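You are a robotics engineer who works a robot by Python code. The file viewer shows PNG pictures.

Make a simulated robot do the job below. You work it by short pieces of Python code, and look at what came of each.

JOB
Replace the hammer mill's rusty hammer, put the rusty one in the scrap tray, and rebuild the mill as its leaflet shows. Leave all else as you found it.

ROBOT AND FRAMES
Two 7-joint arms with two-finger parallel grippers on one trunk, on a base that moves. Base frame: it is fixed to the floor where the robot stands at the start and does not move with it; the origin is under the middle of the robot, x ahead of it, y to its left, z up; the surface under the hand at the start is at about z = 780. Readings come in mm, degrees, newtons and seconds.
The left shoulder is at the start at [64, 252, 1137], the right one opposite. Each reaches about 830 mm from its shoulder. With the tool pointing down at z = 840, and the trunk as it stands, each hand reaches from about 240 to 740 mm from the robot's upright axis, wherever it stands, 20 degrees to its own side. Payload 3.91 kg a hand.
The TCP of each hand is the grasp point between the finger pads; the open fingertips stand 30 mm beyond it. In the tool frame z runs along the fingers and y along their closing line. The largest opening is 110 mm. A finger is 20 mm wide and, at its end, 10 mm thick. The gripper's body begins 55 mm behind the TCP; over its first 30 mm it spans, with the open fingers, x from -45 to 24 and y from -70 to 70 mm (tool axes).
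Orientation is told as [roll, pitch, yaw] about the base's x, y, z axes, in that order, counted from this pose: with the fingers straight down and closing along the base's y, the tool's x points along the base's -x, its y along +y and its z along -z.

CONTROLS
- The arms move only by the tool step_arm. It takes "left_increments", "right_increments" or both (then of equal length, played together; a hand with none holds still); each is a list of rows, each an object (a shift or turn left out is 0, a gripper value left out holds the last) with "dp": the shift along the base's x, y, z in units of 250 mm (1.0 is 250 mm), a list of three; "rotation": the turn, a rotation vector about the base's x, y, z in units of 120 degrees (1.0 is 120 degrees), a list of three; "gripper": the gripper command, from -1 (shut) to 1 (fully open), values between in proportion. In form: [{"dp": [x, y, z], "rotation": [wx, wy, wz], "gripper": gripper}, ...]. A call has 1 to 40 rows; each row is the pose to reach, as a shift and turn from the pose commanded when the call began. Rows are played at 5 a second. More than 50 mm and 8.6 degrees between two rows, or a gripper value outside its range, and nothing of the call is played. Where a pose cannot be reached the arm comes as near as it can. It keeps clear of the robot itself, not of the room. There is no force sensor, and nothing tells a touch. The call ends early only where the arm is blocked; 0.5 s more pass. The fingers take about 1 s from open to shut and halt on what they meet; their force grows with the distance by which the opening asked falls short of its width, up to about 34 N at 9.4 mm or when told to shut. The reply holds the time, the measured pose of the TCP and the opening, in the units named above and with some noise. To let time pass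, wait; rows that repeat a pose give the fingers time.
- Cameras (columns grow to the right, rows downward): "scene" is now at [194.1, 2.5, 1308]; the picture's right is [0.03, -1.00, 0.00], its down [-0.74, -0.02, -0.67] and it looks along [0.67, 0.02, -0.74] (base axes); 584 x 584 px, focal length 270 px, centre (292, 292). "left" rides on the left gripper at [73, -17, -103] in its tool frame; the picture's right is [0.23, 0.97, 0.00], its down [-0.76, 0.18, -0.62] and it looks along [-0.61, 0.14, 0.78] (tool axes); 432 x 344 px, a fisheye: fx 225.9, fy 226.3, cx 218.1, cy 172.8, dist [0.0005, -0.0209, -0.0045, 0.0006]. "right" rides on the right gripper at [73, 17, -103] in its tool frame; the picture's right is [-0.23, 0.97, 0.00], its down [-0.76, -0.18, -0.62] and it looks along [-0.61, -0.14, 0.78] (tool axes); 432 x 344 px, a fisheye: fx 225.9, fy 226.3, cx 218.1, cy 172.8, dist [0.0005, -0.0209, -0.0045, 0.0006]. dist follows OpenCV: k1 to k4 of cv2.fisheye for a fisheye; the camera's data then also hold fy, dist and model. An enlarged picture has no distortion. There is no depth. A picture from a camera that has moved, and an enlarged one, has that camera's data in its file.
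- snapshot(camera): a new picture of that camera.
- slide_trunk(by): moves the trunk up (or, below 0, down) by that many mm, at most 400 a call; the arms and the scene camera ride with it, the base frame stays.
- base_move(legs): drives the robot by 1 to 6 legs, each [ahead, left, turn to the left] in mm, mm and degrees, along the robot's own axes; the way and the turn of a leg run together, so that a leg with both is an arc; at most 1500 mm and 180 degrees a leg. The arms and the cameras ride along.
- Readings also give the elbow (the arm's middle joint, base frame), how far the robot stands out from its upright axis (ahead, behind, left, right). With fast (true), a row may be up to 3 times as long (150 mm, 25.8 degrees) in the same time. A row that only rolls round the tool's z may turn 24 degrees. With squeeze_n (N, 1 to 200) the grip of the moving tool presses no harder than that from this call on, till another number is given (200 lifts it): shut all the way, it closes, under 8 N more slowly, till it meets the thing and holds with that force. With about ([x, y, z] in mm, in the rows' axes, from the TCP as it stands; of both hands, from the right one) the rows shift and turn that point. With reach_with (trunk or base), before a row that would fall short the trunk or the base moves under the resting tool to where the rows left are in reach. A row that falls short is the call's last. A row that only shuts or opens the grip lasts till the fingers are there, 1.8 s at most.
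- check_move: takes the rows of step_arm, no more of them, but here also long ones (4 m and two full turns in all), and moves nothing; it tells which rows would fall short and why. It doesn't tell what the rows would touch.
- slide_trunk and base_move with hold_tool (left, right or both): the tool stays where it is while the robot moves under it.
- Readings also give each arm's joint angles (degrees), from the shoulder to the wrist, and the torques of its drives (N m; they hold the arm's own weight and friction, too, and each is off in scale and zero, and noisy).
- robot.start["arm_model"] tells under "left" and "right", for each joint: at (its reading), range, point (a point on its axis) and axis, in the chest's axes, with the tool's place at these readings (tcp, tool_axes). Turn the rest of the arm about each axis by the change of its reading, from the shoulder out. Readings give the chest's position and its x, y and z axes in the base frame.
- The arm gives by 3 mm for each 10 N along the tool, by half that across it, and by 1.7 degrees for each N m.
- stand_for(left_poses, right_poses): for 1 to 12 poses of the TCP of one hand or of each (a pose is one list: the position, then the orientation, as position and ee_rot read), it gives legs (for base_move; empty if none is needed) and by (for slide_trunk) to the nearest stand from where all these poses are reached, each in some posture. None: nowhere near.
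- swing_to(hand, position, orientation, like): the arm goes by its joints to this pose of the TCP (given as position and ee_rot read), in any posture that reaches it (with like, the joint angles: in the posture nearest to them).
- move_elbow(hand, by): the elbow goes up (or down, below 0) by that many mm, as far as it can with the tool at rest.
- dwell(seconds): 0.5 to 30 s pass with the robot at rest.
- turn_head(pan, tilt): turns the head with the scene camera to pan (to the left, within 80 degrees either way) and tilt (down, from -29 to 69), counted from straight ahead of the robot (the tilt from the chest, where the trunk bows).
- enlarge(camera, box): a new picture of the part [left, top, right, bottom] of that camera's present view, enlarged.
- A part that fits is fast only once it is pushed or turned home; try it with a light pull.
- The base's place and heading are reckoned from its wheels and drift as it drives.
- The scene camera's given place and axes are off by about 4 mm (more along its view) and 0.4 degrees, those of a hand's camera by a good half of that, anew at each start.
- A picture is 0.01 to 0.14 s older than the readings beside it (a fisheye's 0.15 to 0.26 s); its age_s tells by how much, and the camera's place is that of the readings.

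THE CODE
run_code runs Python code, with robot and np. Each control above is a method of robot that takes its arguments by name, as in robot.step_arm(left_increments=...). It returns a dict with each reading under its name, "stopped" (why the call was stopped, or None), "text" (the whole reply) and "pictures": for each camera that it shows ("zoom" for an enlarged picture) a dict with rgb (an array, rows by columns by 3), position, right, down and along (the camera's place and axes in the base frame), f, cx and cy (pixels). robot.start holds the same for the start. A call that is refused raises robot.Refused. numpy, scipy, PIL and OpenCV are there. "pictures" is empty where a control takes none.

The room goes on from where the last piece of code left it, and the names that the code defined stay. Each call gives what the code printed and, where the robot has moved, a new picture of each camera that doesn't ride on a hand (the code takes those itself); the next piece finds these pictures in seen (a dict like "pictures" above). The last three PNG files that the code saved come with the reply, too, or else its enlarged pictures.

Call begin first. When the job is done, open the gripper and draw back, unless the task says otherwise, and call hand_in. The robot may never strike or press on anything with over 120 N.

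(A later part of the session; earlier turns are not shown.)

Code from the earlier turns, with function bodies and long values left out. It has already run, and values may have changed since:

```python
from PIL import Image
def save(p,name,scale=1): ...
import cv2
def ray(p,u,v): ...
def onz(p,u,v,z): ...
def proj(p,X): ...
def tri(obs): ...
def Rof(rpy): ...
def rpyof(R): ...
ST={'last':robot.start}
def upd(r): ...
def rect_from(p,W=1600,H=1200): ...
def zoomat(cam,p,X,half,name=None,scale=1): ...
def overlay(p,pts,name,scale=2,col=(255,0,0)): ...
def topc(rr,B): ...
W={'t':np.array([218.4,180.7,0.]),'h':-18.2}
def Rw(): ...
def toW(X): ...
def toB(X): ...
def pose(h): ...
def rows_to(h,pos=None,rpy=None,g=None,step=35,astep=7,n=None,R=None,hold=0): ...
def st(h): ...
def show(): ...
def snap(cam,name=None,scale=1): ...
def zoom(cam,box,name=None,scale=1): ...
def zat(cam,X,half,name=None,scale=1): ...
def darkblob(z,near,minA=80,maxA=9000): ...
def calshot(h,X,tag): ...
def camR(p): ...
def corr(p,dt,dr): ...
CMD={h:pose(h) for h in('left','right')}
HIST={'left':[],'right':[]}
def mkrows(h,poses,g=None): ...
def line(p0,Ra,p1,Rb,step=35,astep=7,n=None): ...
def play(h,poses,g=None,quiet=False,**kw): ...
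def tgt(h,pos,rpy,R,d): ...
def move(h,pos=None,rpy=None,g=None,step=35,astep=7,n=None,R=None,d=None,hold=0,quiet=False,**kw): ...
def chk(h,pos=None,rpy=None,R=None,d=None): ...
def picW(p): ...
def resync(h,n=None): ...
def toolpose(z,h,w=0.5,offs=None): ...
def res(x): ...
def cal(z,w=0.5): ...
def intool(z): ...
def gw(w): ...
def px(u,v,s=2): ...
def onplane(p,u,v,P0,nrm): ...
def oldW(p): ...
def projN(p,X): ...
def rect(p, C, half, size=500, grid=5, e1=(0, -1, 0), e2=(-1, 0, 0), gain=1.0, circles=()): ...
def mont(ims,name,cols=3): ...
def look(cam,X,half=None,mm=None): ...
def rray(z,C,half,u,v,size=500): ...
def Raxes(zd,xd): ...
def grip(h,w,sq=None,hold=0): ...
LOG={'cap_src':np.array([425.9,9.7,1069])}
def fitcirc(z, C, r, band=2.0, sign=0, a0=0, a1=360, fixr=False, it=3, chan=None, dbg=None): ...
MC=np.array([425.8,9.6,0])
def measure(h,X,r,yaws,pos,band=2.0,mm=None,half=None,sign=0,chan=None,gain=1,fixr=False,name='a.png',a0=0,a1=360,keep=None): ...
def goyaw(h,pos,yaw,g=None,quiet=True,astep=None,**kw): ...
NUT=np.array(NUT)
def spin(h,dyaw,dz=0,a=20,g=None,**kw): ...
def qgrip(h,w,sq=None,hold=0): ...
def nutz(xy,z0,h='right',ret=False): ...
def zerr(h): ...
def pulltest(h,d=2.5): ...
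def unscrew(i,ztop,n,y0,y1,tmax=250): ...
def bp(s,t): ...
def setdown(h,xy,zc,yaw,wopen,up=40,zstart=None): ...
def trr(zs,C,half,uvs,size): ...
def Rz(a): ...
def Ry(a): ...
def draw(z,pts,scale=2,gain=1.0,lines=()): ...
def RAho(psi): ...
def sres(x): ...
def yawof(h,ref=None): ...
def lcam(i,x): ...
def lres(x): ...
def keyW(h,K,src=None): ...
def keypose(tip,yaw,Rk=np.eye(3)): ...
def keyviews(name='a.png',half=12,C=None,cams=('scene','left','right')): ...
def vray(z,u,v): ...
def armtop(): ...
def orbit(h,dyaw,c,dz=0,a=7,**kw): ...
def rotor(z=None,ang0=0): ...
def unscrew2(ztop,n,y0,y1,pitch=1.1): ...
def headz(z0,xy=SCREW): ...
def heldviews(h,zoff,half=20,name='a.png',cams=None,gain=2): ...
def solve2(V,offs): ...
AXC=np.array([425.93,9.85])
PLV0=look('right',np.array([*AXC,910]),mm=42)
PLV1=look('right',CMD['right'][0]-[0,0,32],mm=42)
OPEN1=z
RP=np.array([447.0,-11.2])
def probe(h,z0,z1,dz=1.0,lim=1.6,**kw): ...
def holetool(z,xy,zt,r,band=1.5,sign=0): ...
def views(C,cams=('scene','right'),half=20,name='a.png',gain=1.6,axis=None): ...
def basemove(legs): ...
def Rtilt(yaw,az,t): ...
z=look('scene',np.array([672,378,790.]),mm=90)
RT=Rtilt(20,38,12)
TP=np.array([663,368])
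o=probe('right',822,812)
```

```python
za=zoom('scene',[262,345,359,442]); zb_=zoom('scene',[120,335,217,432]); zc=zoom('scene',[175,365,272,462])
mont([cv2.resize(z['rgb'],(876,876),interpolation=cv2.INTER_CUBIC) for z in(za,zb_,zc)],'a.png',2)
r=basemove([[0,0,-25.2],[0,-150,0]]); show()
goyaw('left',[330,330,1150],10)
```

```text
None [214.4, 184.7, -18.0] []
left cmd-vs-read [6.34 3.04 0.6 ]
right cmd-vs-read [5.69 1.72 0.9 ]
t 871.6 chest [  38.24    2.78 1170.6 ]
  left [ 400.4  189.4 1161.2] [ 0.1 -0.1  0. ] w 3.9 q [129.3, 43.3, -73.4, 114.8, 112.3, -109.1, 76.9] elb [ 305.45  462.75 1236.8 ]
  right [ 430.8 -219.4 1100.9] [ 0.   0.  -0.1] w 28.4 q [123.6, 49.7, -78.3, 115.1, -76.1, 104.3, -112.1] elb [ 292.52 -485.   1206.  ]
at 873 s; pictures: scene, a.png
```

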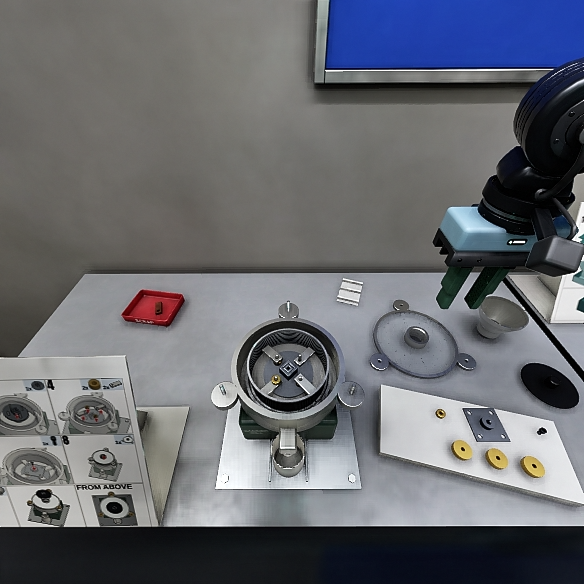

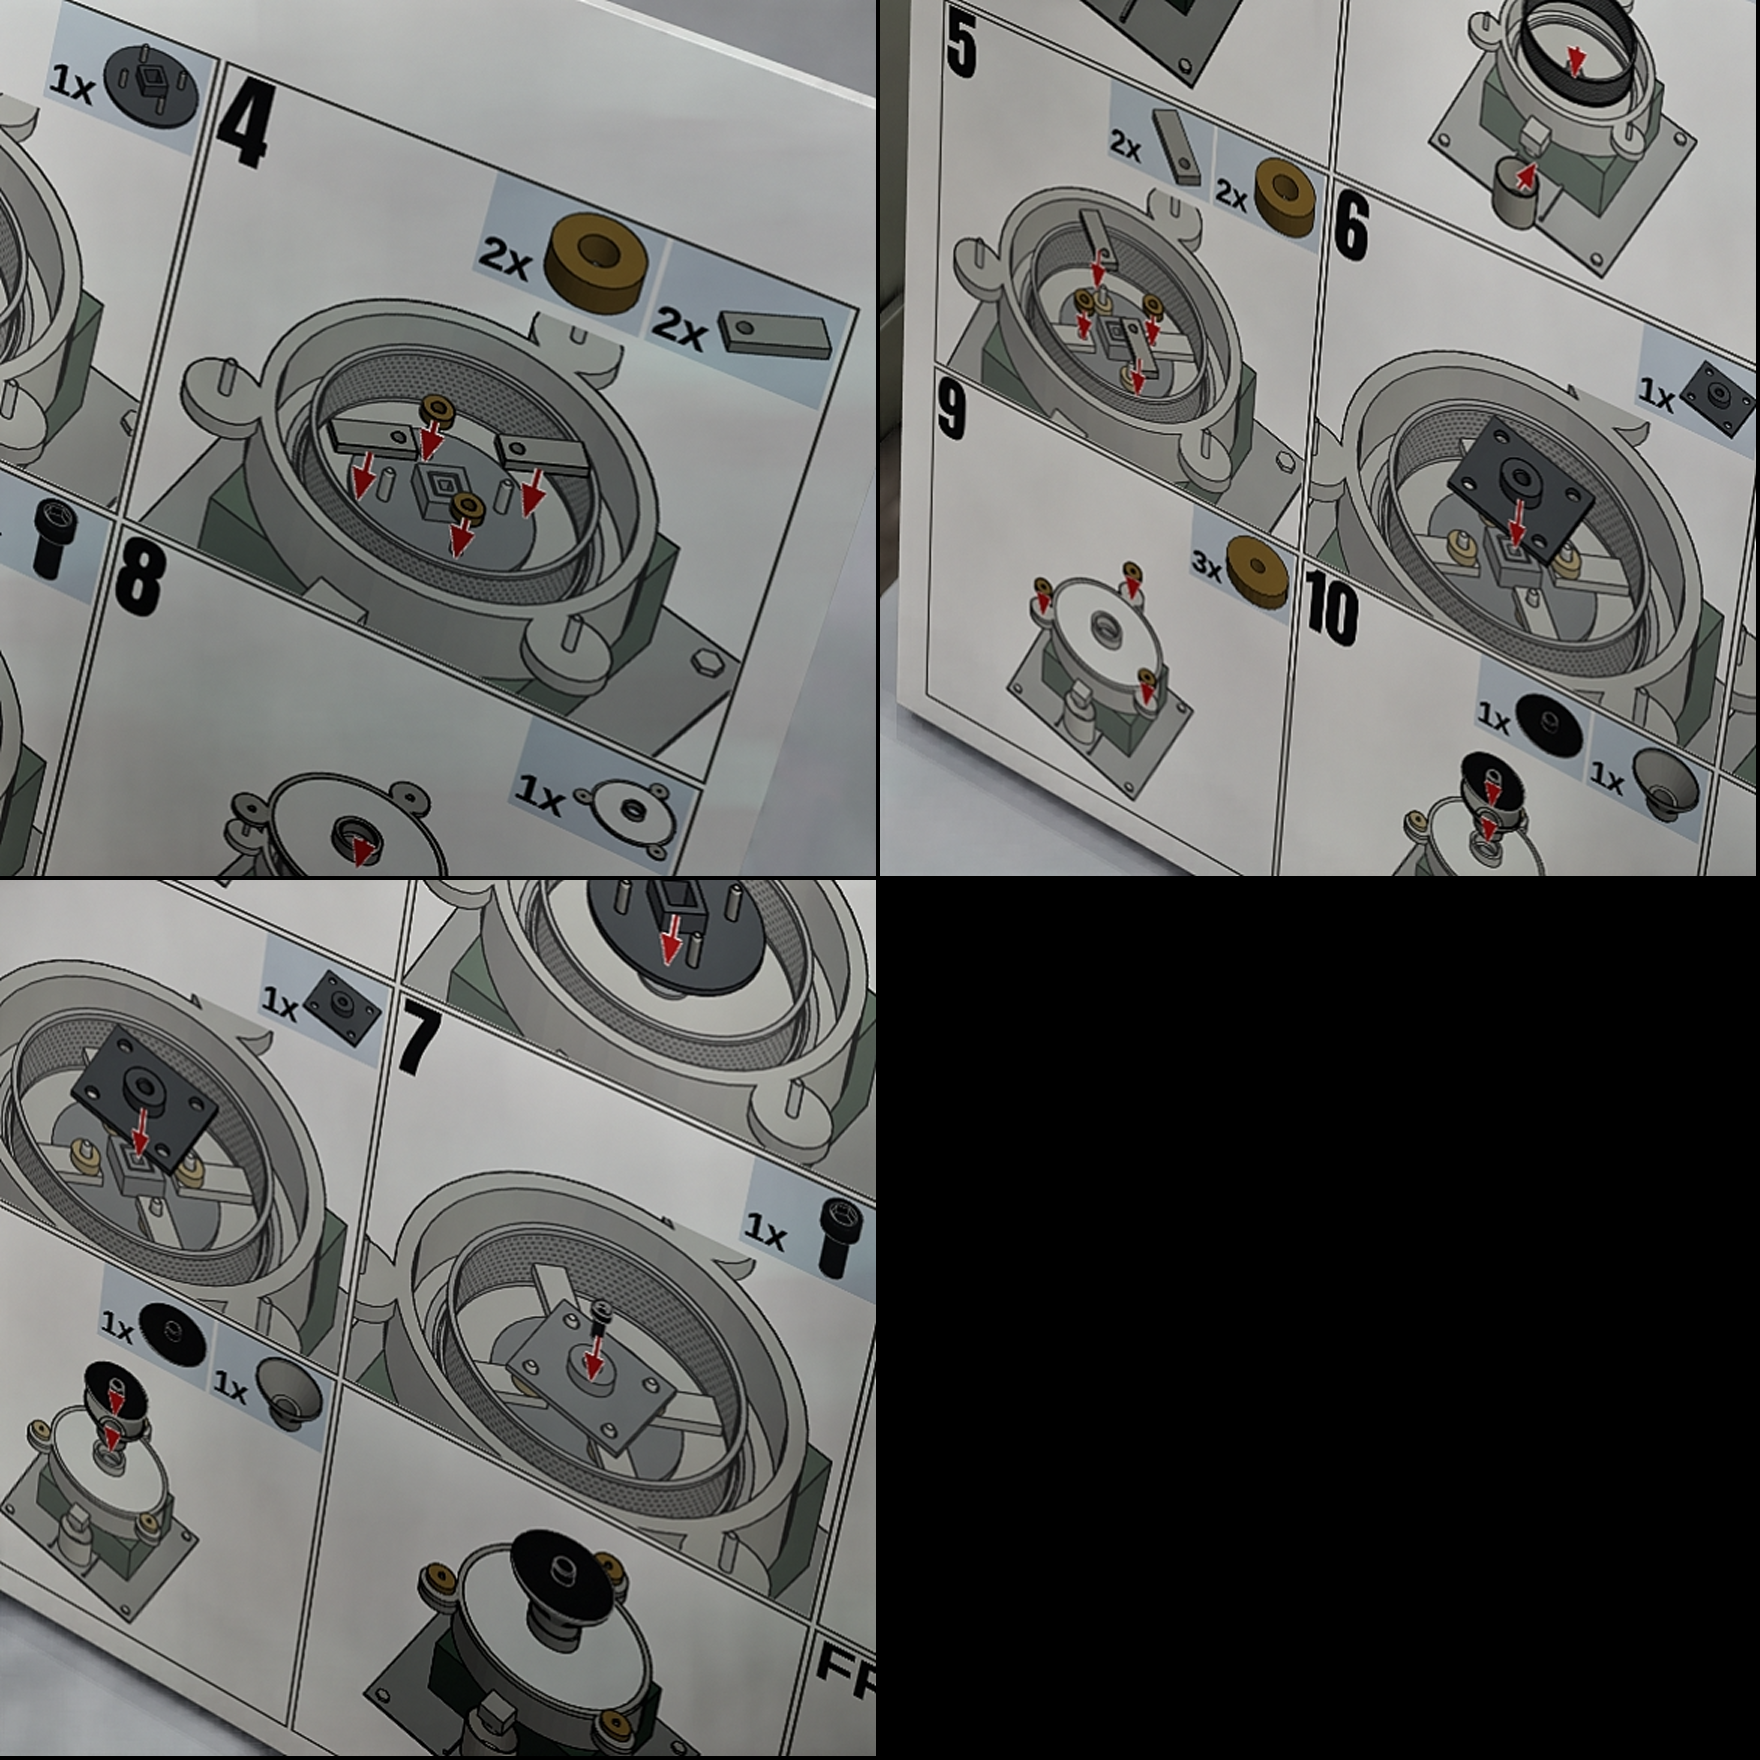

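```python
for h in CMD: CMD[h]=pose(h); HIST[h]=[]
move('left',d=[5,0,0],quiet=True); move('left',d=[0,5,0],quiet=True); move('left',d=[-5,0,0],quiet=True); move('left',[330,330,1150],[0,0,10],quiet=True); resync('left')
for pos in([400,-150,1060],[380,-100,1030],[400,-60,1030],[420,-90,1020],[368,-91,1020],[368,-91,1010]): move('right',pos,[0,0,-20],g=gw(60),quiet=True)
resync('right')
STM=[]
for i in(0,1,2):
    goyaw('right',[*NUT[i][:2],1010],-20)
    STM.append(measure('right',[*NUT[i][:2],957],2.0,[-20,-120,-220],[*NUT[i][:2],1005],band=1.6,mm=20,half=8,name='abc'[i]+'.png'))
    goyaw('right',None,-120)
print(np.array(STM)-NUT)
```

```text
resync left [ 0.84 -0.14  1.27  0.01 -0.05  0.15] 4
resync right [ 1.43  0.28 -0.05  0.18 -0.05 -0.17] 6
   -20 [368.99 -90.55 957.  ] 2.01 0.82
   -120 [368.61 -90.31 957.  ] 2.1 0.77
   -220 [368.16 -90.72 957.  ] 2.1 0.75
tri [368.57 -90.52 957.18] [0.32, 0.26, 0.45]
   -20 [542.57  10.62 957.  ] 2.0 0.93
   -120 [542.51  10.34 957.  ] 1.96 0.97
   -220 [542.49  10.47 957.  ] 2.1 0.82
tri [542.54  10.48 957.07] [0.15, 0.11, 0.05]
   -20 [367.62 111.56 957.  ] 2.91 0.69
   -120 [367.55 110.45 957.  ] 2.11 0.77
   -220 [367.68 110.53 957.  ] 2.12 0.8
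tri [367.63 110.85 956.78] [0.64, 0.46, 0.22]
[[ 0.81  0.51  5.18]
 [ 0.68  0.8   5.07]
 [-0.17  0.7   4.78]]
at 908 s; pictures: scene, a.png, b.png, c.png
```

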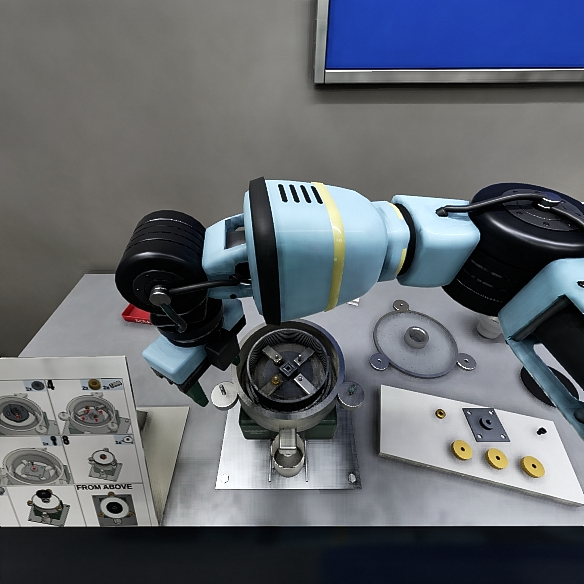

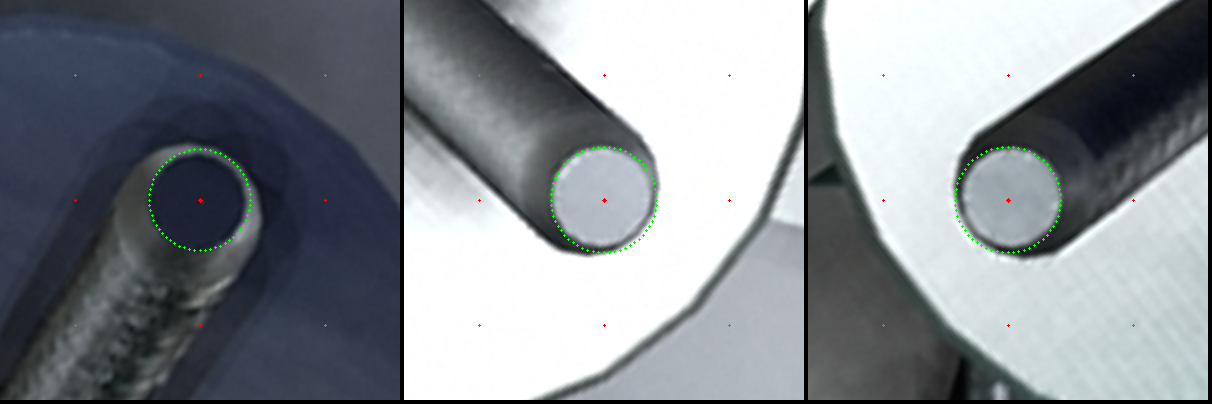

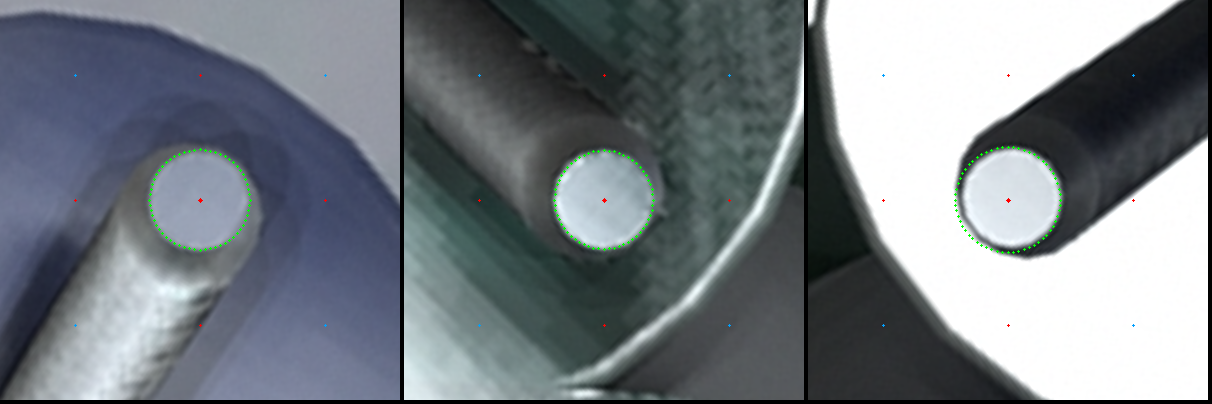

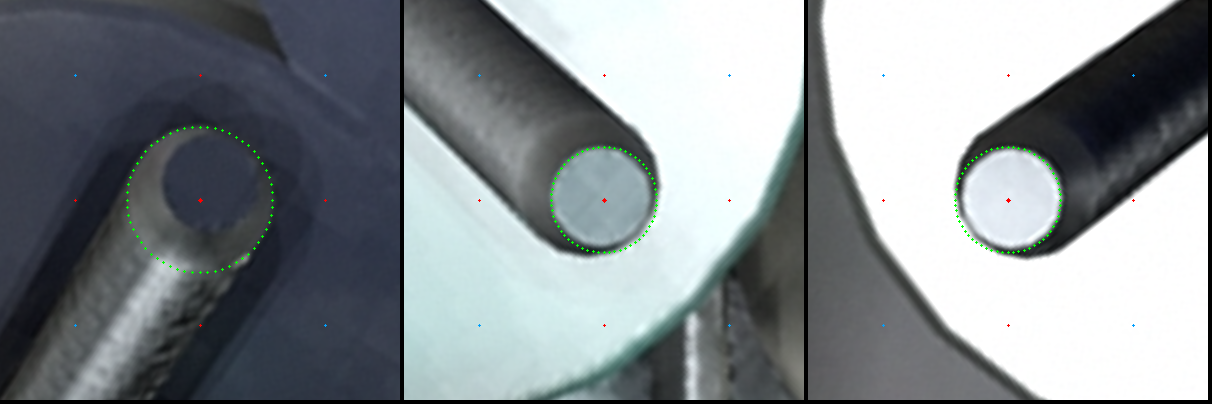

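```python
def rereg(c,dxy,dth):
    B={h:(toB(CMD[h][0]),Rw()@CMD[h][1]) for h in CMD}
    cb=toB([c[0]+dxy[0],c[1]+dxy[1],0]); W['h']+=dth; W['t']=cb-Rw()@np.array([c[0],c[1],0.])
    for h in CMD: CMD[h]=(toW(B[h][0]),Rw().T@B[h][1])
rereg(MC,(0.53,0.62),0.13); print(W,np.array(HIST['right']).mean(0))
goyaw('right',[400,-150,1015],-60); goyaw('right',[380,-283,1000],-45); move('right',[380,-283,880],[0,0,-45])
SPB=measure('right',[380.2,-283.2,812.8],7.8,[-45,-165,45],[380,-283,868],band=2,chan=(1,0,-1),sign=-1,half=14,name='a.png')
```

```text
{'t': array([218.82, 180.2 ,   0.  ]), 'h': -18.07} [-0.87  0.29 -0.31  0.03  0.03  0.06]
right cmd [ 380. -283.  880.] [  0.   0. -45.] err [-1.3  0.2 -0.7] [-0.2 -0.1 -0. ] w 60.1
   -45 [ 380.29 -283.27  812.8 ] 7.64 0.81
   -165 [ 380.44 -283.61  812.8 ] 7.79 0.77
   45 [ 380.26 -284.1   812.8 ] 7.78 0.74
tri [ 380.39 -283.7   812.24] [0.2, 0.2, 0.28]
at 919 s; pictures: scene, a.png
```

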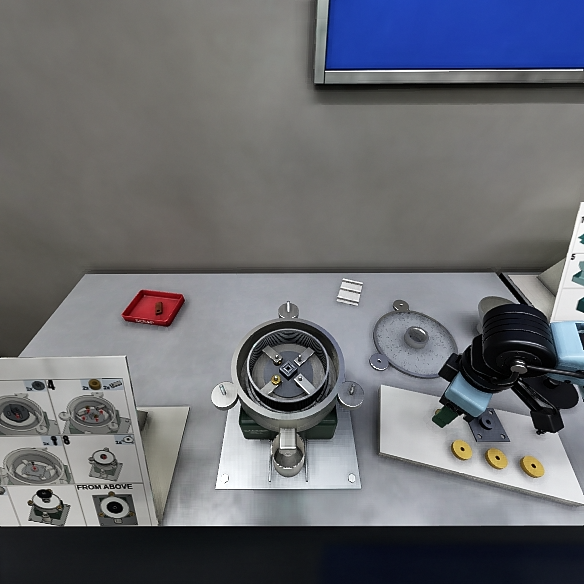

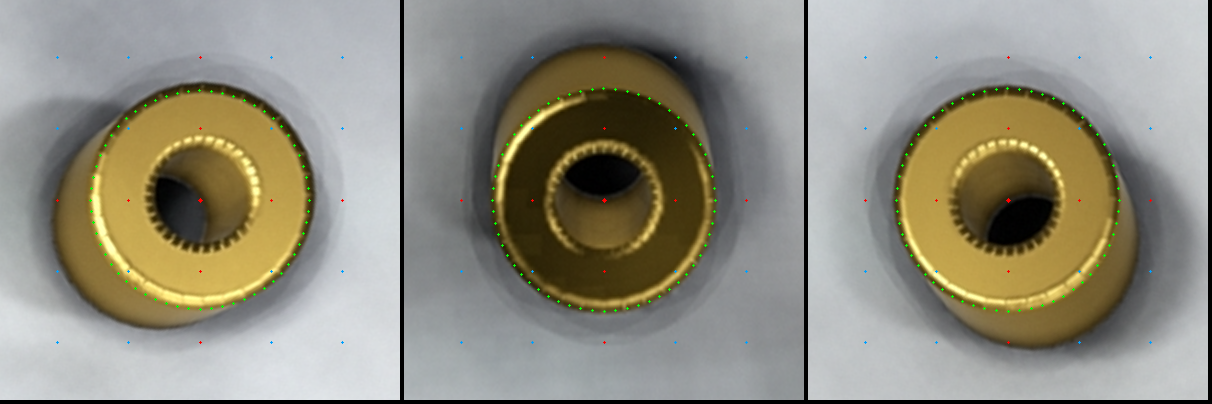

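```python
goyaw('right',[380.6,-283.7,860],-45,g=gw(27)); move('right',[380.6,-283.7,836.6],step=8); grip('right',0,15,hold=1)
move('right',d=[0,0,15],step=8); move('right',d=[0,0,40]); z=look('right',CMD['right'][0]-[0,0,24]); 
SPT=fitcirc(intool(z),[0,0,23.6],3.9,1.5,0); print(SPT, fitcirc(intool(z),[0,0,23.6],7.7,1.5,0))
move('right',[380,-283,1005]); move('right',[*RP,1000]); move('right',[*RP,962]); move('right',[*RP,950],step=6); upd(robot.dwell(seconds=0.5))
V=views([*RP,913.7])
```

```text
right cmd [ 380.6 -283.7  836.6] [  0.   0. -45.] err [-0.3  1.7 -0.6] [-0.   0.1  0.1] w 27.6
right width 15.2 err [-0.31  1.75 -0.7  -0.    0.14  0.07]
right cmd [ 380.6 -283.7  851.6] [  0.   0. -45.] err [-0.1  1.5 -0. ] [-0.   0.1  0.1] w 15.2
right cmd [ 380.6 -283.7  891.6] [  0.   0. -45.] err [-1.   0.1  1.1] [-0.   0.1  0.1] w 15.2
(array([-0.52,  0.11, 23.6 ]), np.float64(3.3813881441403306), 0.8) (array([-0.76, -0.16, 23.6 ]), np.float64(7.565303468747748), 0.49166666666666664)
right cmd [ 380. -283. 1005.] [  0.   0. -45.] err [-1.8  0.3 -0.7] [-0.   0.1  0.1] w 15.2
right cmd [ 447.   -11.2 1000. ] [  0.   0. -45.] err [-1.4 -1.5  1.3] [-0.   0.1  0.1] w 15.2
right cmd [447.  -11.2 962. ] [  0.   0. -45.] err [ 0.2 -0.   0.3] [-0.   0.1  0.1] w 15.2
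right cmd [447.  -11.2 950. ] [  0.   0. -45.] err [0.  0.2 1. ] [-0.   0.1  0.1] w 15.2
at 932 s; pictures: scene, a.png
```

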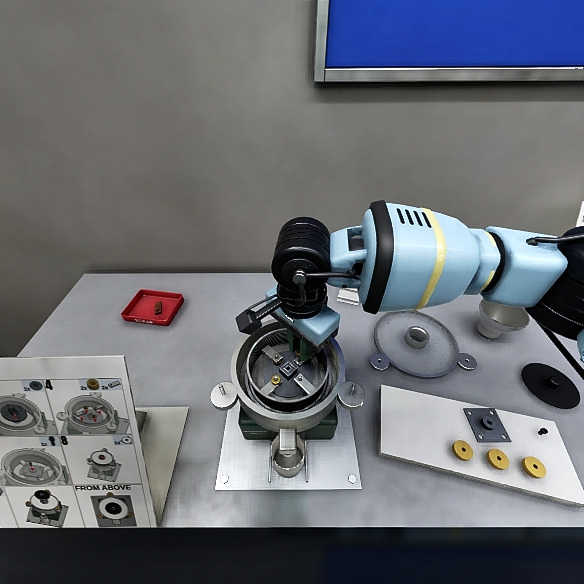

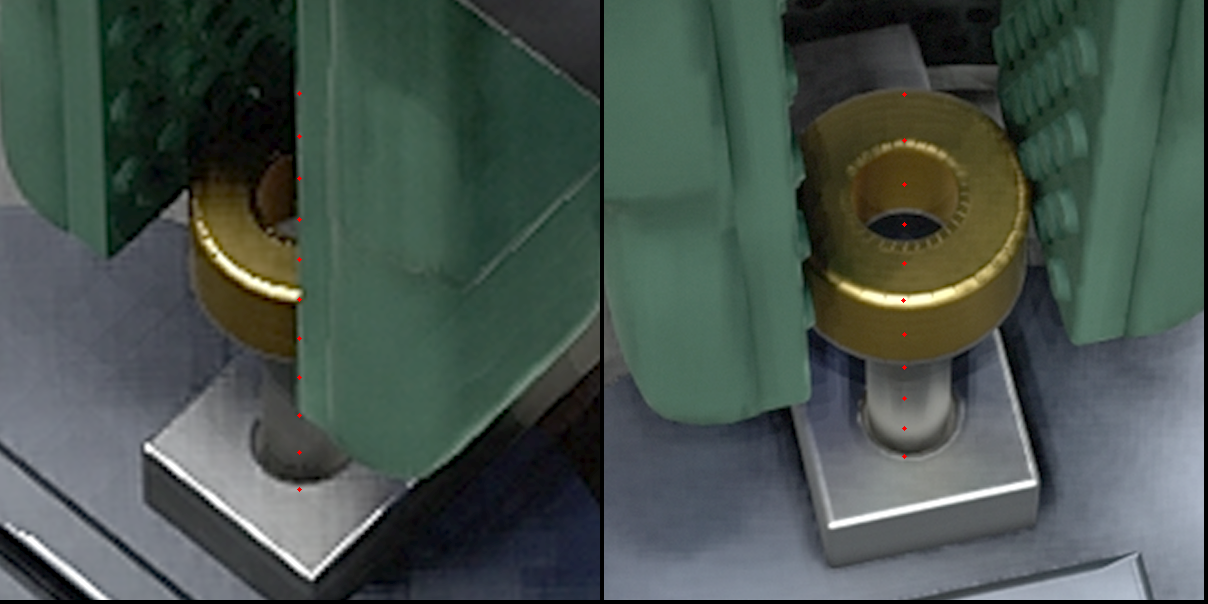

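```python
move('right',d=[-0.45,0.4,-2]); o=probe('right',946.5,936,dz=1.5); print(o[:,:2].T)
if o[-1,1]<1.6:
    o=probe('right',934,924); print(o[:,:2].T)
V=views([*RP,903],half=25)
```

```text
right cmd [446.55 -10.8  948.  ] [  0.   0. -45.] err [-1.   0.1  0.3] [-0.   0.1  0.1] w 15.2
[[946.5  945.   943.5  942.   940.5  939.   937.5  936.  ]
 [ -0.34   0.66  -0.26   1.83  -0.04  -0.39   0.66  -0.04]]
[[934.   933.   932.   931.   930.   929.   928.   927.   926.  ]
 [ -0.14  -0.34   0.61   0.56   0.26  -0.04   0.56   1.56   2.56]]
at 940 s; pictures: scene, a.png
```

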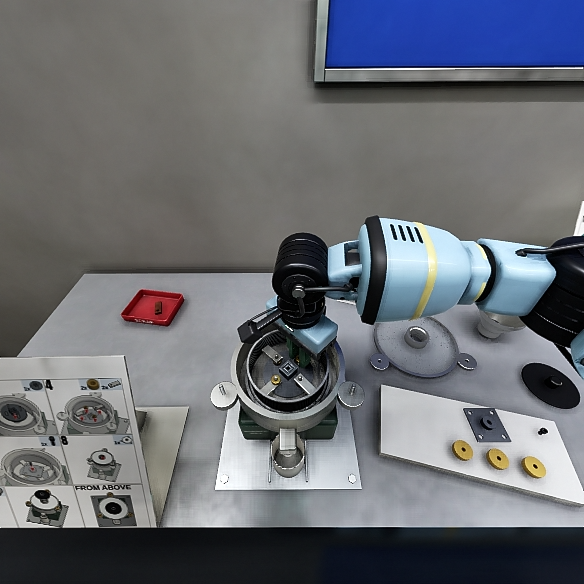

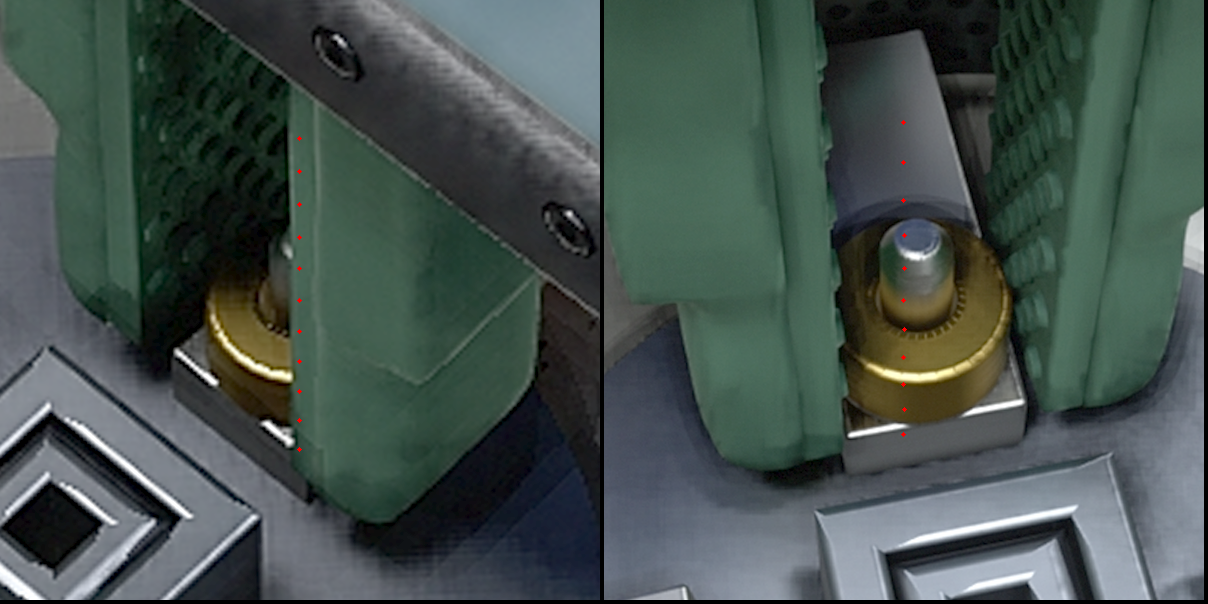

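```python
move('right',[*CMD['right'][0][:2],928.2],quiet=True); qgrip('right',27,hold=1); move('right',d=[0,0,30],step=15); move('right',d=[0,0,50])
P=LOG['plate_dst']; goyaw('right',[P[0],P[1],1005],0,g=gw(40)); z=look('scene',np.array([*AXC,903.]),mm=70); mont([OPEN1['rgb'],z['rgb']],'a.png')
move('right',[P[0],P[1],880]); obs=[];ims=[];HH=[]
for yw in(0,-90,-180):
    goyaw('right',None,yw,g=gw(80)); upd(robot.dwell(seconds=0.5)); z=look('right',np.array([P[0],P[1],808.]),mm=38)
    hs=[fitcirc(z,np.array([P[0],P[1],808.1])+Rz(a)@np.array([29.72,0,0]),3.75,1.3,+1,fixr=True) for a in(45,135,225,315)]
    Q=np.array([h[0] for h in hs]); c=Q.mean(0); HH.append(c)
    print(c,[round((np.degrees(np.arctan2(*(p-c)[1::-1]))-a+180)%360-180,2) for p,a in zip(Q,(45,135,225,315))],[round(h[2],2) for h in hs]); obs.append((z,*proj(z,c))); ims.append(rect(z,c,38))
PLB=tri(obs); print(PLB); mont(ims,'b.png')
```

```text
right cmd [446.55 -10.8  958.2 ] [  0.   0. -45.] err [-0.9  0.3 -0.3] [-0.   0.1  0.1] w 27.3
right cmd [ 446.55  -10.8  1008.2 ] [  0.   0. -45.] err [-1.1  1.3 -0.7] [-0.   0.1  0.1] w 27.3
right cmd [ 362.79 -361.26  880.  ] [ 0.  0. -0.] err [-1.5  1.5  0.3] [-0.3  0.1  0.1] w 40.3
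[ 362.06 -362.38  808.1 ] [np.float64(-0.47), np.float64(-0.22), np.float64(-0.25), np.float64(-0.2)] [0.52, 0.92, 0.91, 0.88]
[ 361.95 -362.04  808.1 ] [np.float64(-0.26), np.float64(-0.35), np.float64(-0.26), np.float64(-0.32)] [0.8, 0.79, 0.92, 0.92]
[ 362.06 -361.71  808.1 ] [np.float64(-0.25), np.float64(-0.26), np.float64(-0.27), np.float64(-0.22)] [0.88, 0.97, 0.95, 0.98]
(array([ 362.02, -362.02,  808.26]), [0.34, 0.07, 0.31])
at 952 s; pictures: scene, a.png, b.png
```

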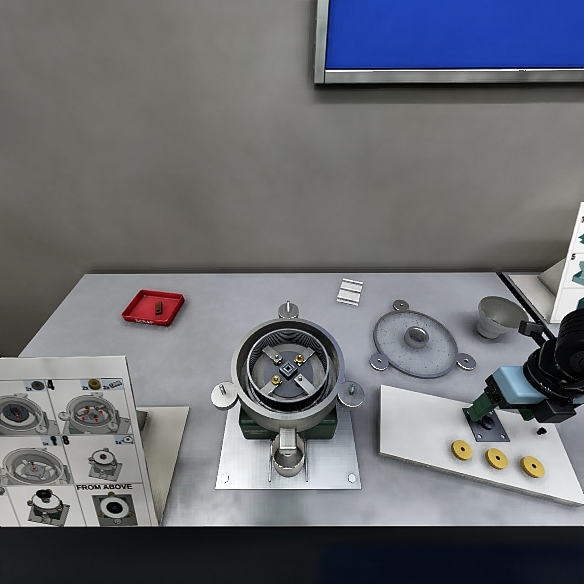

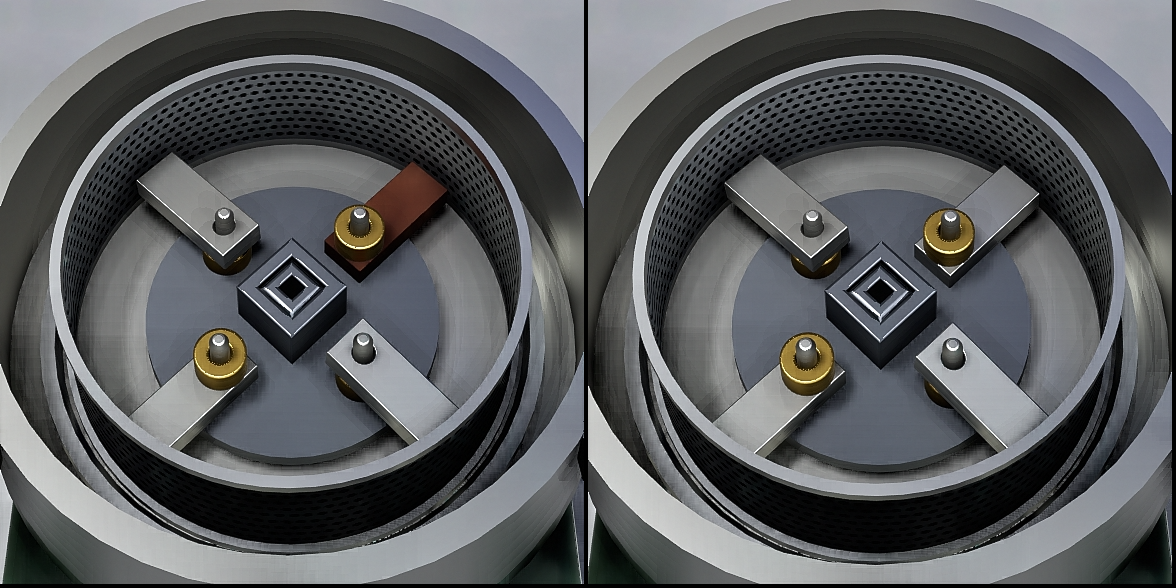

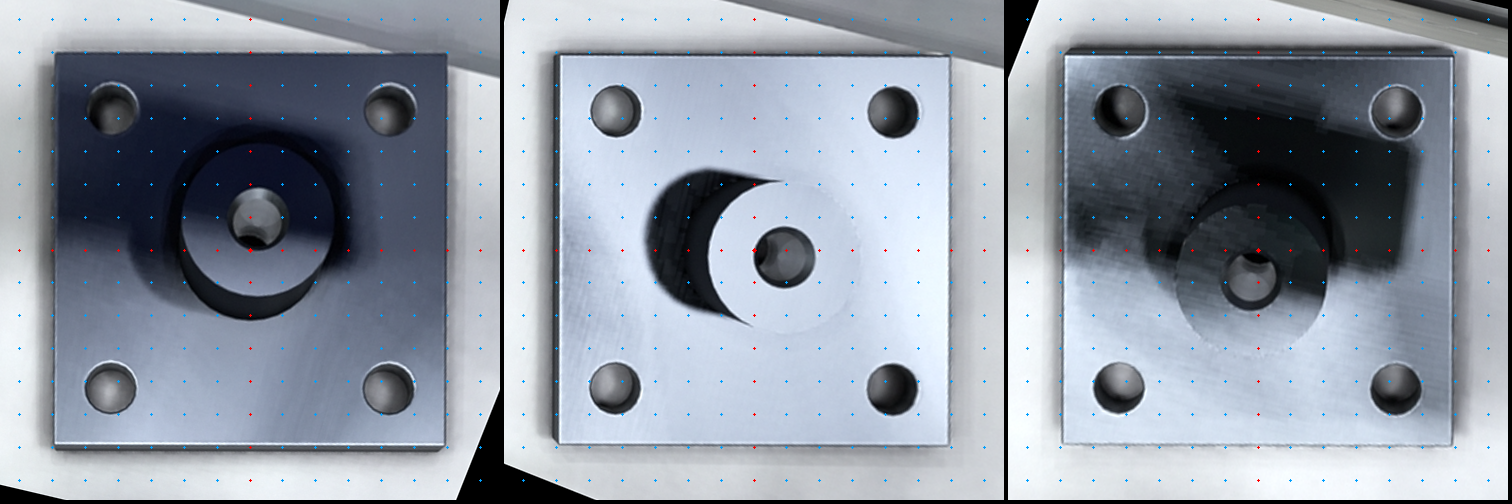

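```python
goyaw('right',[362.3,-362.2,865],-0.27,g=gw(34)); move('right',[362.3,-362.2,840.2],step=8); grip('right',0,25,hold=1)
move('right',d=[0,0,12],step=6); move('right',d=[0,0,40]); z=look('right',CMD['right'][0]-[0,0,32],mm=42)
def plate_in_tool(z):
    t=intool(z); hs=[fitcirc(t,[21.0,sy*21.0,32.1],3.75,1.5,0,fixr=True) for sy in(1,-1)]; Q=np.array([h[0] for h in hs]); d=Q[0]-Q[1]
    return Q.mean(0),np.linalg.norm(d),np.degrees(np.arctan2(-d[0],d[1])),[h[2] for h in hs]
print('now',plate_in_tool(z)); print('then',plate_in_tool(PLV1),plate_in_tool(PLV0))
move('right',[362,-340,1005]); move('right',[*AXC,1000],[0,0,0]); move('right',[*AXC,965]); move('right',[*AXC,953],step=6); upd(robot.dwell(seconds=0.5))
z=look('right',np.array([405,10,915.]),mm=36); zs=look('scene',np.array([410,10,915.]))
tips=[[*(AXC+np.array([sx*21,sy*21])),zz] for sx in(-1,) for sy in(1,-1) for zz in(905,909.5,913.7,917,921)]
mont([draw(zs,tips,1.5),draw(z,tips)],'a.png')
```

```text
right cmd [ 362.3 -362.2  840.2] [ 0.   0.  -0.3] err [-1.3  1.1 -0.5] [-0.1 -0.2  0.2] w 33.7
right width 21.5 err [-1.23  1.19 -0.5  -0.1  -0.2   0.24]
right cmd [ 362.3 -362.2  852.2] [ 0.   0.  -0.3] err [-0.4  1.9 -0.3] [-0.1 -0.2  0.2] w 21.5
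right cmd [ 362.3 -362.2  892.2] [ 0.   0.  -0.3] err [-1.9  0.9  0.5] [-0.1 -0.2  0.2] w 21.5
now (array([20.65, -0.11, 32.1 ]), np.float64(42.1801178985124), np.float64(0.09622090277387005), [0.925, 0.7583333333333333])
then (array([21.39, -0.07, 32.1 ]), np.float64(42.03748439141725), np.float64(-0.16703703645935605), [0.9666666666666667, 0.8916666666666667]) (array([21.35, -0.12, 32.1 ]), np.float64(42.04982889329279), np.float64(-0.16004583973334097), [0.8666666666666666, 0.9416666666666667])
right cmd [ 362. -340. 1005.] [ 0.   0.  -0.3] err [-0.6  0.7  1.1] [-0.1 -0.2  0.2] w 21.5
right cmd [ 425.93    9.85 1000.  ] [0. 0. 0.] err [-0.7  0.2  1.4] [-0.1 -0.2 -0. ] w 21.5
right cmd [425.93   9.85 965.  ] [0. 0. 0.] err [ 0.1  0.7 -0.4] [-0.2 -0.2 -0. ] w 21.5
right cmd [425.93   9.85 953.  ] [0. 0. 0.] err [-0.3  1.3 -0.3] [-0.2 -0.1 -0. ] w 21.5
at 968 s; pictures: scene, a.png
```

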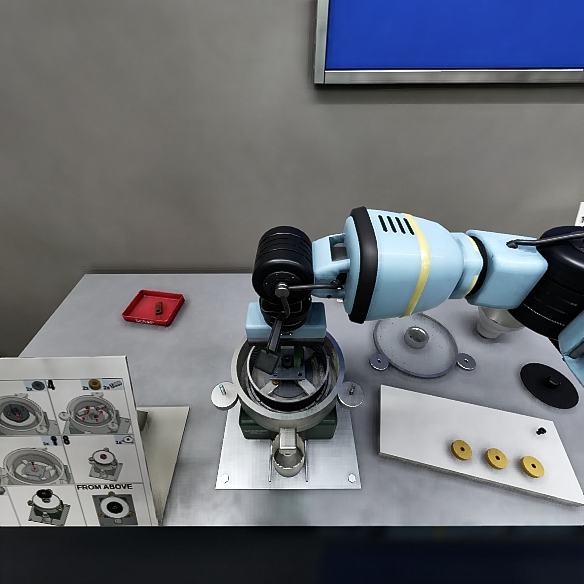

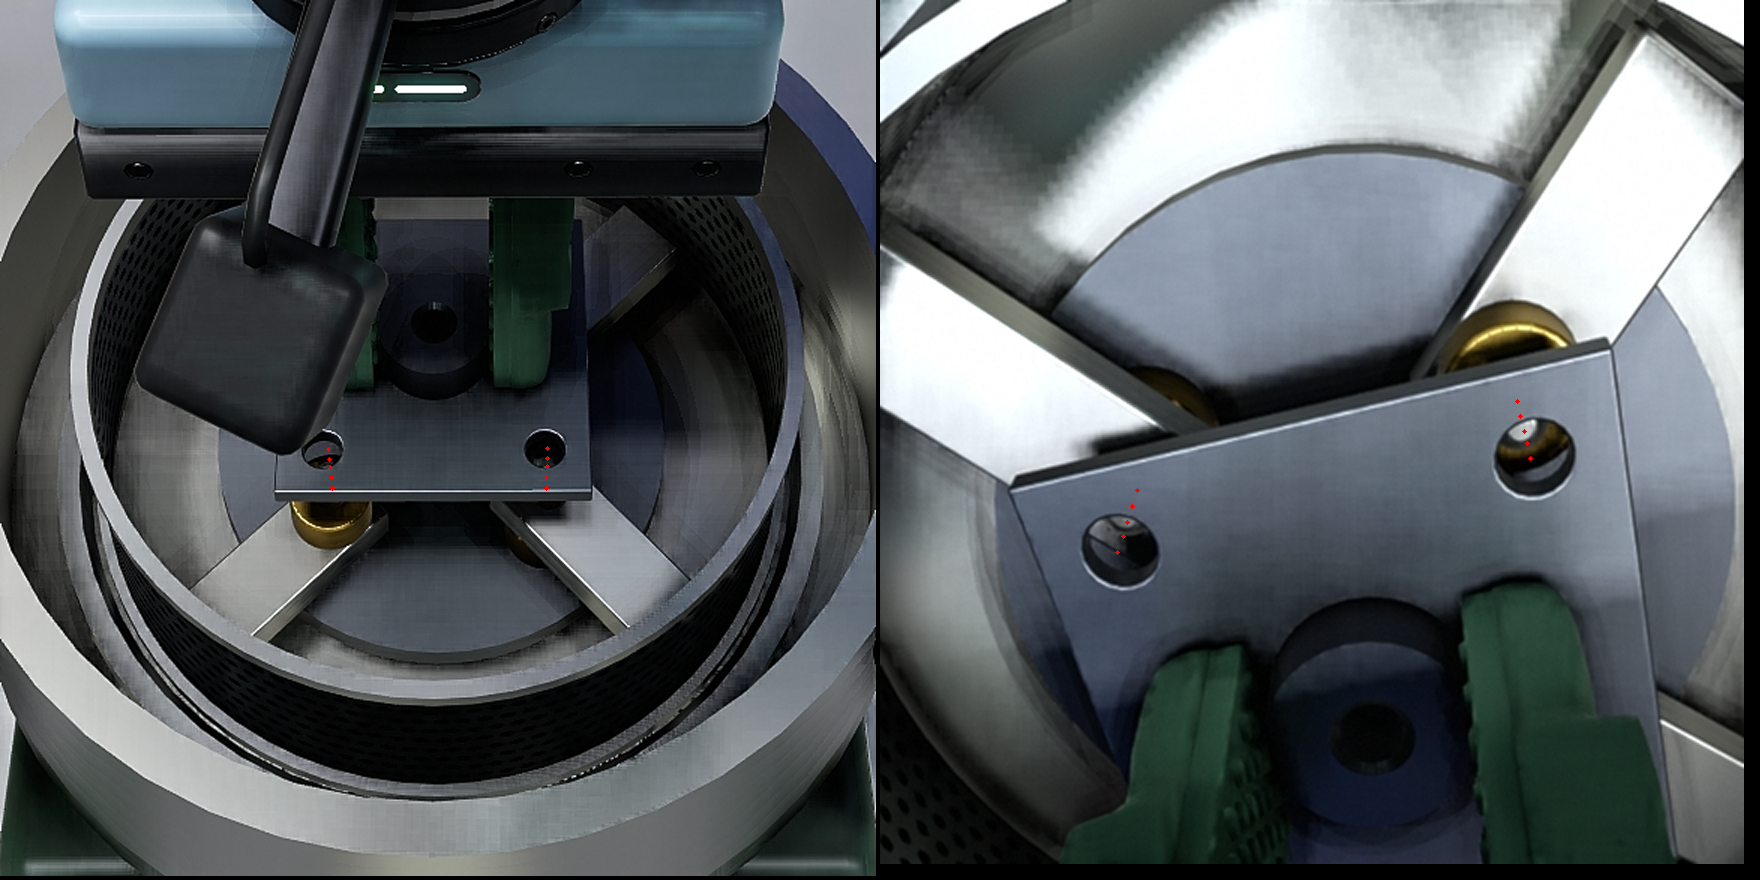

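```python
move('right',d=[0,-0.8,-2]); o=probe('right',950,936); print(o[:,:2].T)
z=look('right',np.array([*AXC,910]),mm=42); zs=look('scene',np.array([410,10,915.])); mont([draw(PLV0,[]),draw(z,[]),draw(zs,[],1.5)],'a.png',2)
```

```text
right cmd [425.93   9.05 951.  ] [0. 0. 0.] err [-1.1  0.6 -0.5] [-0.2 -0.2 -0. ] w 21.5
[[950.   949.   948.   947.   946.   945.   944.   943.   942.   941.
  940.   939.   938.  ]
 [  0.6   -0.48   0.4   -0.23   0.65  -0.98  -0.1    0.45   1.3   -0.45
    0.5    1.5    2.5 ]]
at 974 s; pictures: scene, a.png
```

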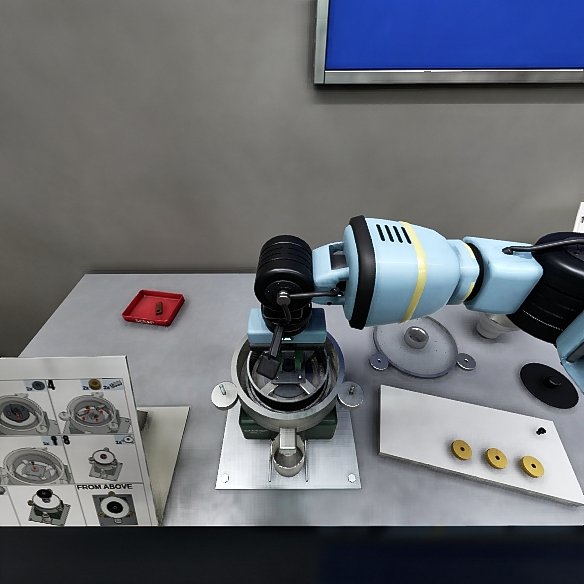

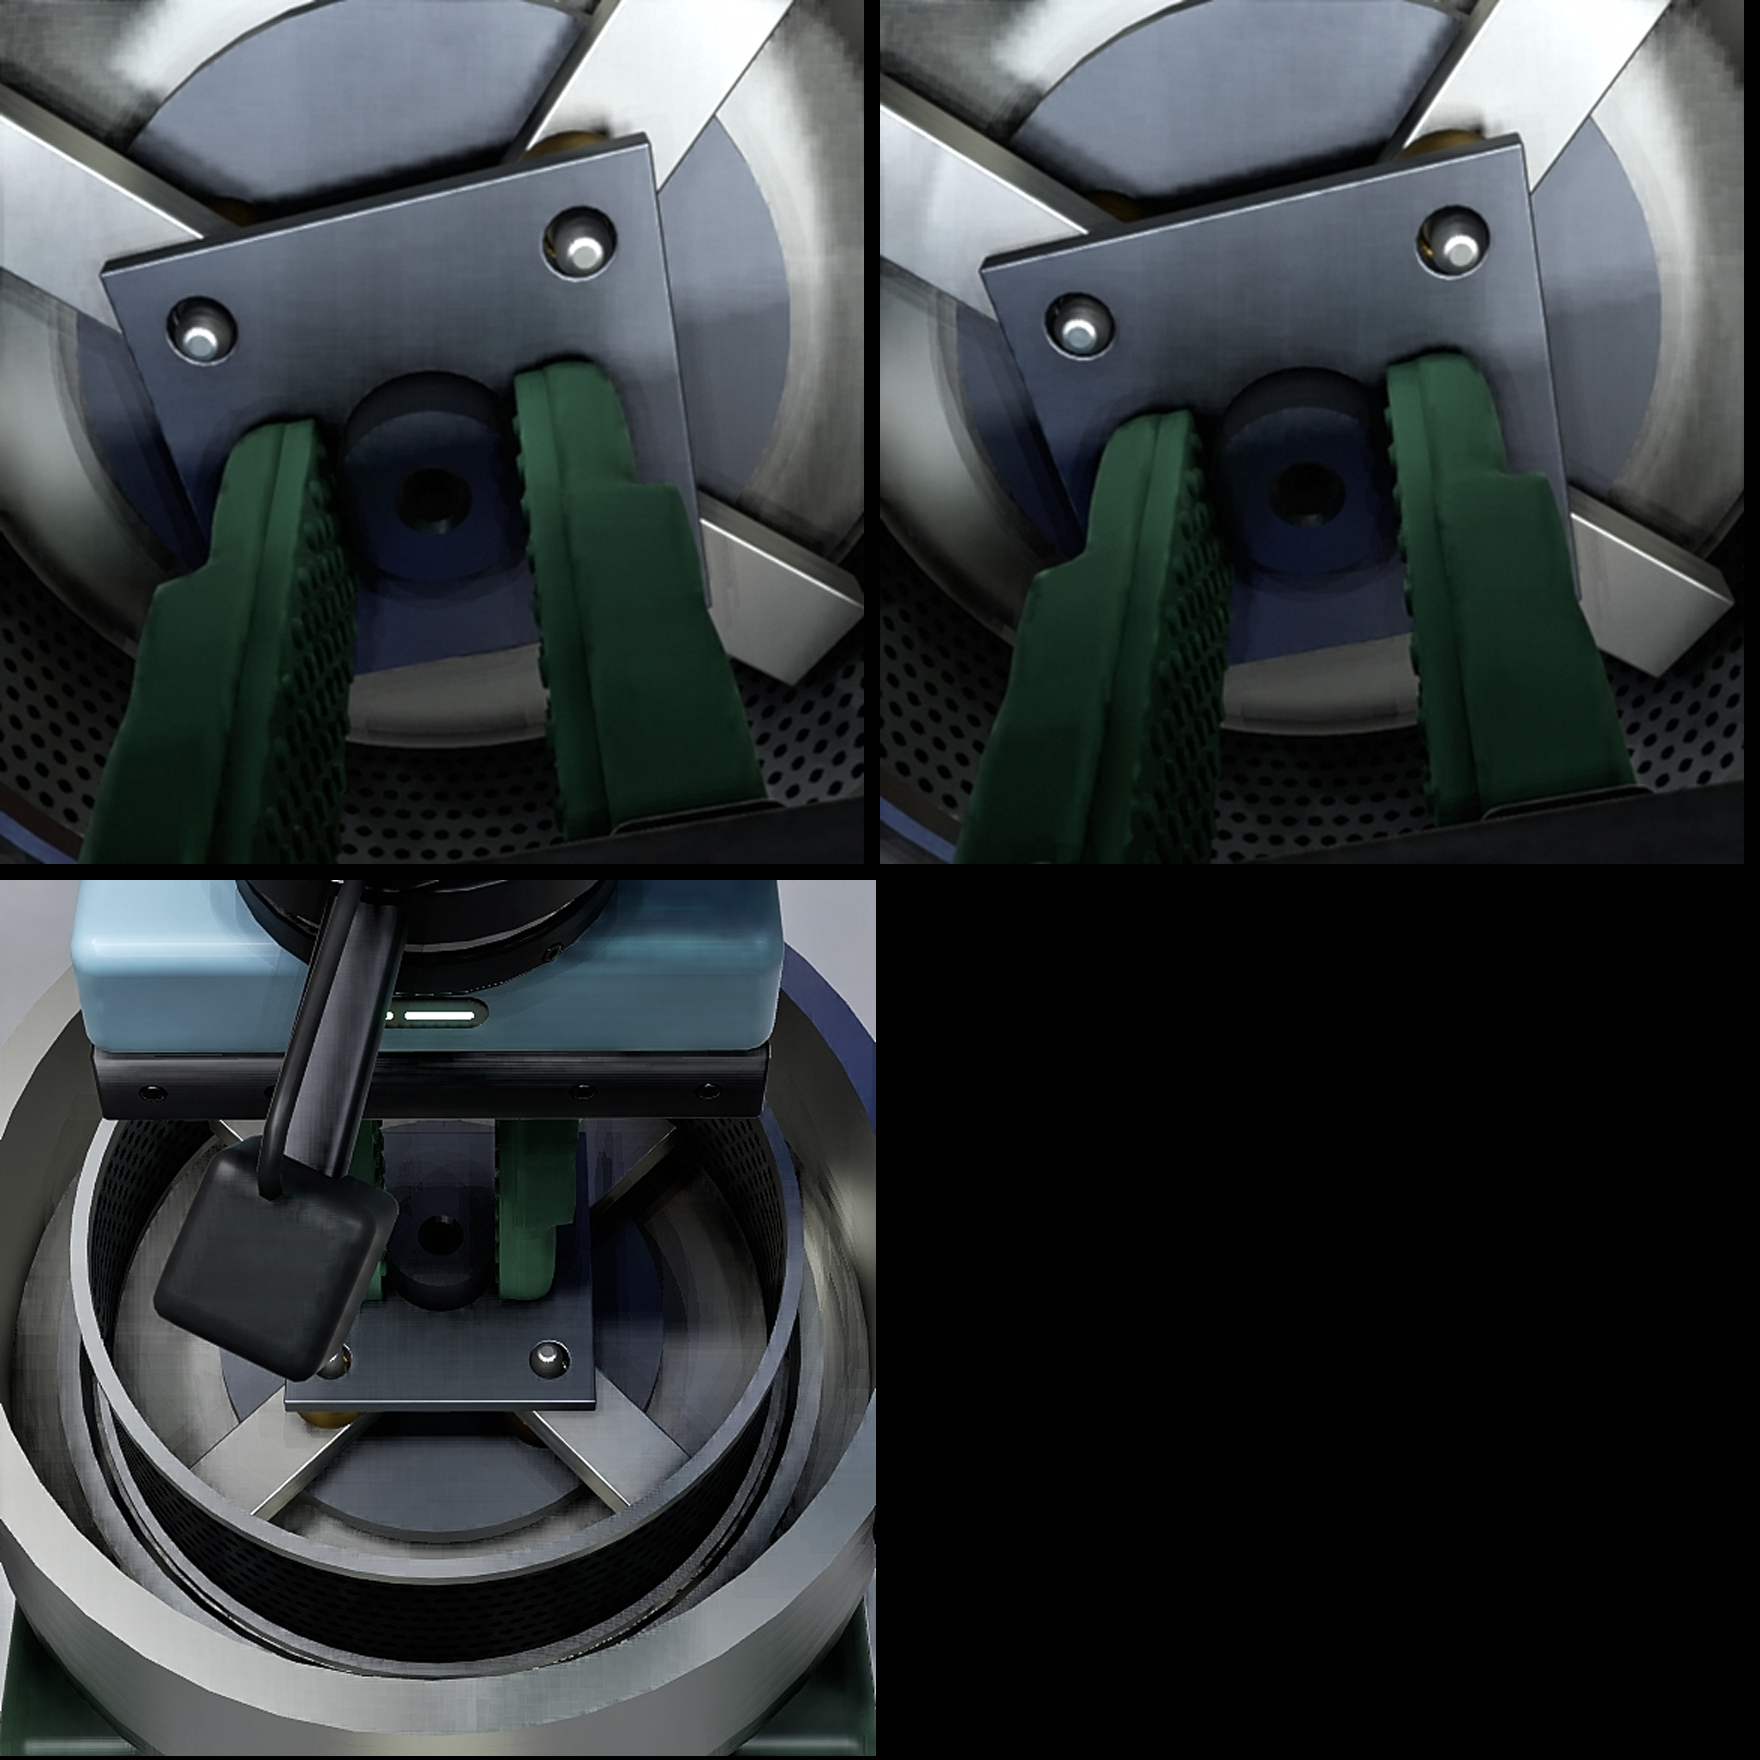

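```python
move('right',[*CMD['right'][0][:2],940.2],quiet=True); qgrip('right',36,hold=1); move('right',d=[0,0,35],step=15)
BH=measure('right',[*AXC,919.6],4.4,[-90,-180,-250],[*AXC,975],band=0.8,sign=1,name=None,mm=20)
print(np.array(HIST['right'][-12:]).mean(0)); resync('right',12)
goyaw('right',[400,-100,1010],-120); goyaw('right',[346.5,-453.5,950],-120); move('right',[346.5,-453.5,880])
SH=measure('right',[346.3,-454.2,821.4],4.8,[-120,-230,0],[346.5,-453.5,872],band=1.5,sign=1,name='a.png',mm=15,half=9,gain=2)
```

```text
right cmd [425.93   9.05 975.2 ] [0. 0. 0.] err [-0.5  0.8 -0.1] [-0.1 -0.2 -0. ] w 36.5
   -90 [425.88   9.26 919.6 ] 4.4 1.0
   -180 [426.1   9.  919.6] 4.41 1.0
   -250 [425.71   8.98 919.6 ] 4.38 1.0
tri [425.8    9.09 919.19] [0.04, 0.11, 0.14]
[-0.68  0.9   0.22 -0.04 -0.11  0.05]
resync right [-0.68  0.9   0.22 -0.04 -0.11  0.05] 12
right cmd [ 346.5 -453.5  880. ] [   0.    0. -120.] err [-0.9  0.2 -0.5] [-0.   0.1 -0. ] w 36.5
   -120 [ 346.74 -454.29  821.4 ] 3.91 0.61
   -230 [ 346.74 -454.06  821.4 ] 3.9 0.61
   0 [ 345.99 -453.3   821.4 ] 4.74 0.77
tri [ 346.52 -453.87  820.88] [0.57, 0.12, 0.56]
at 998 s; pictures: scene, a.png
```

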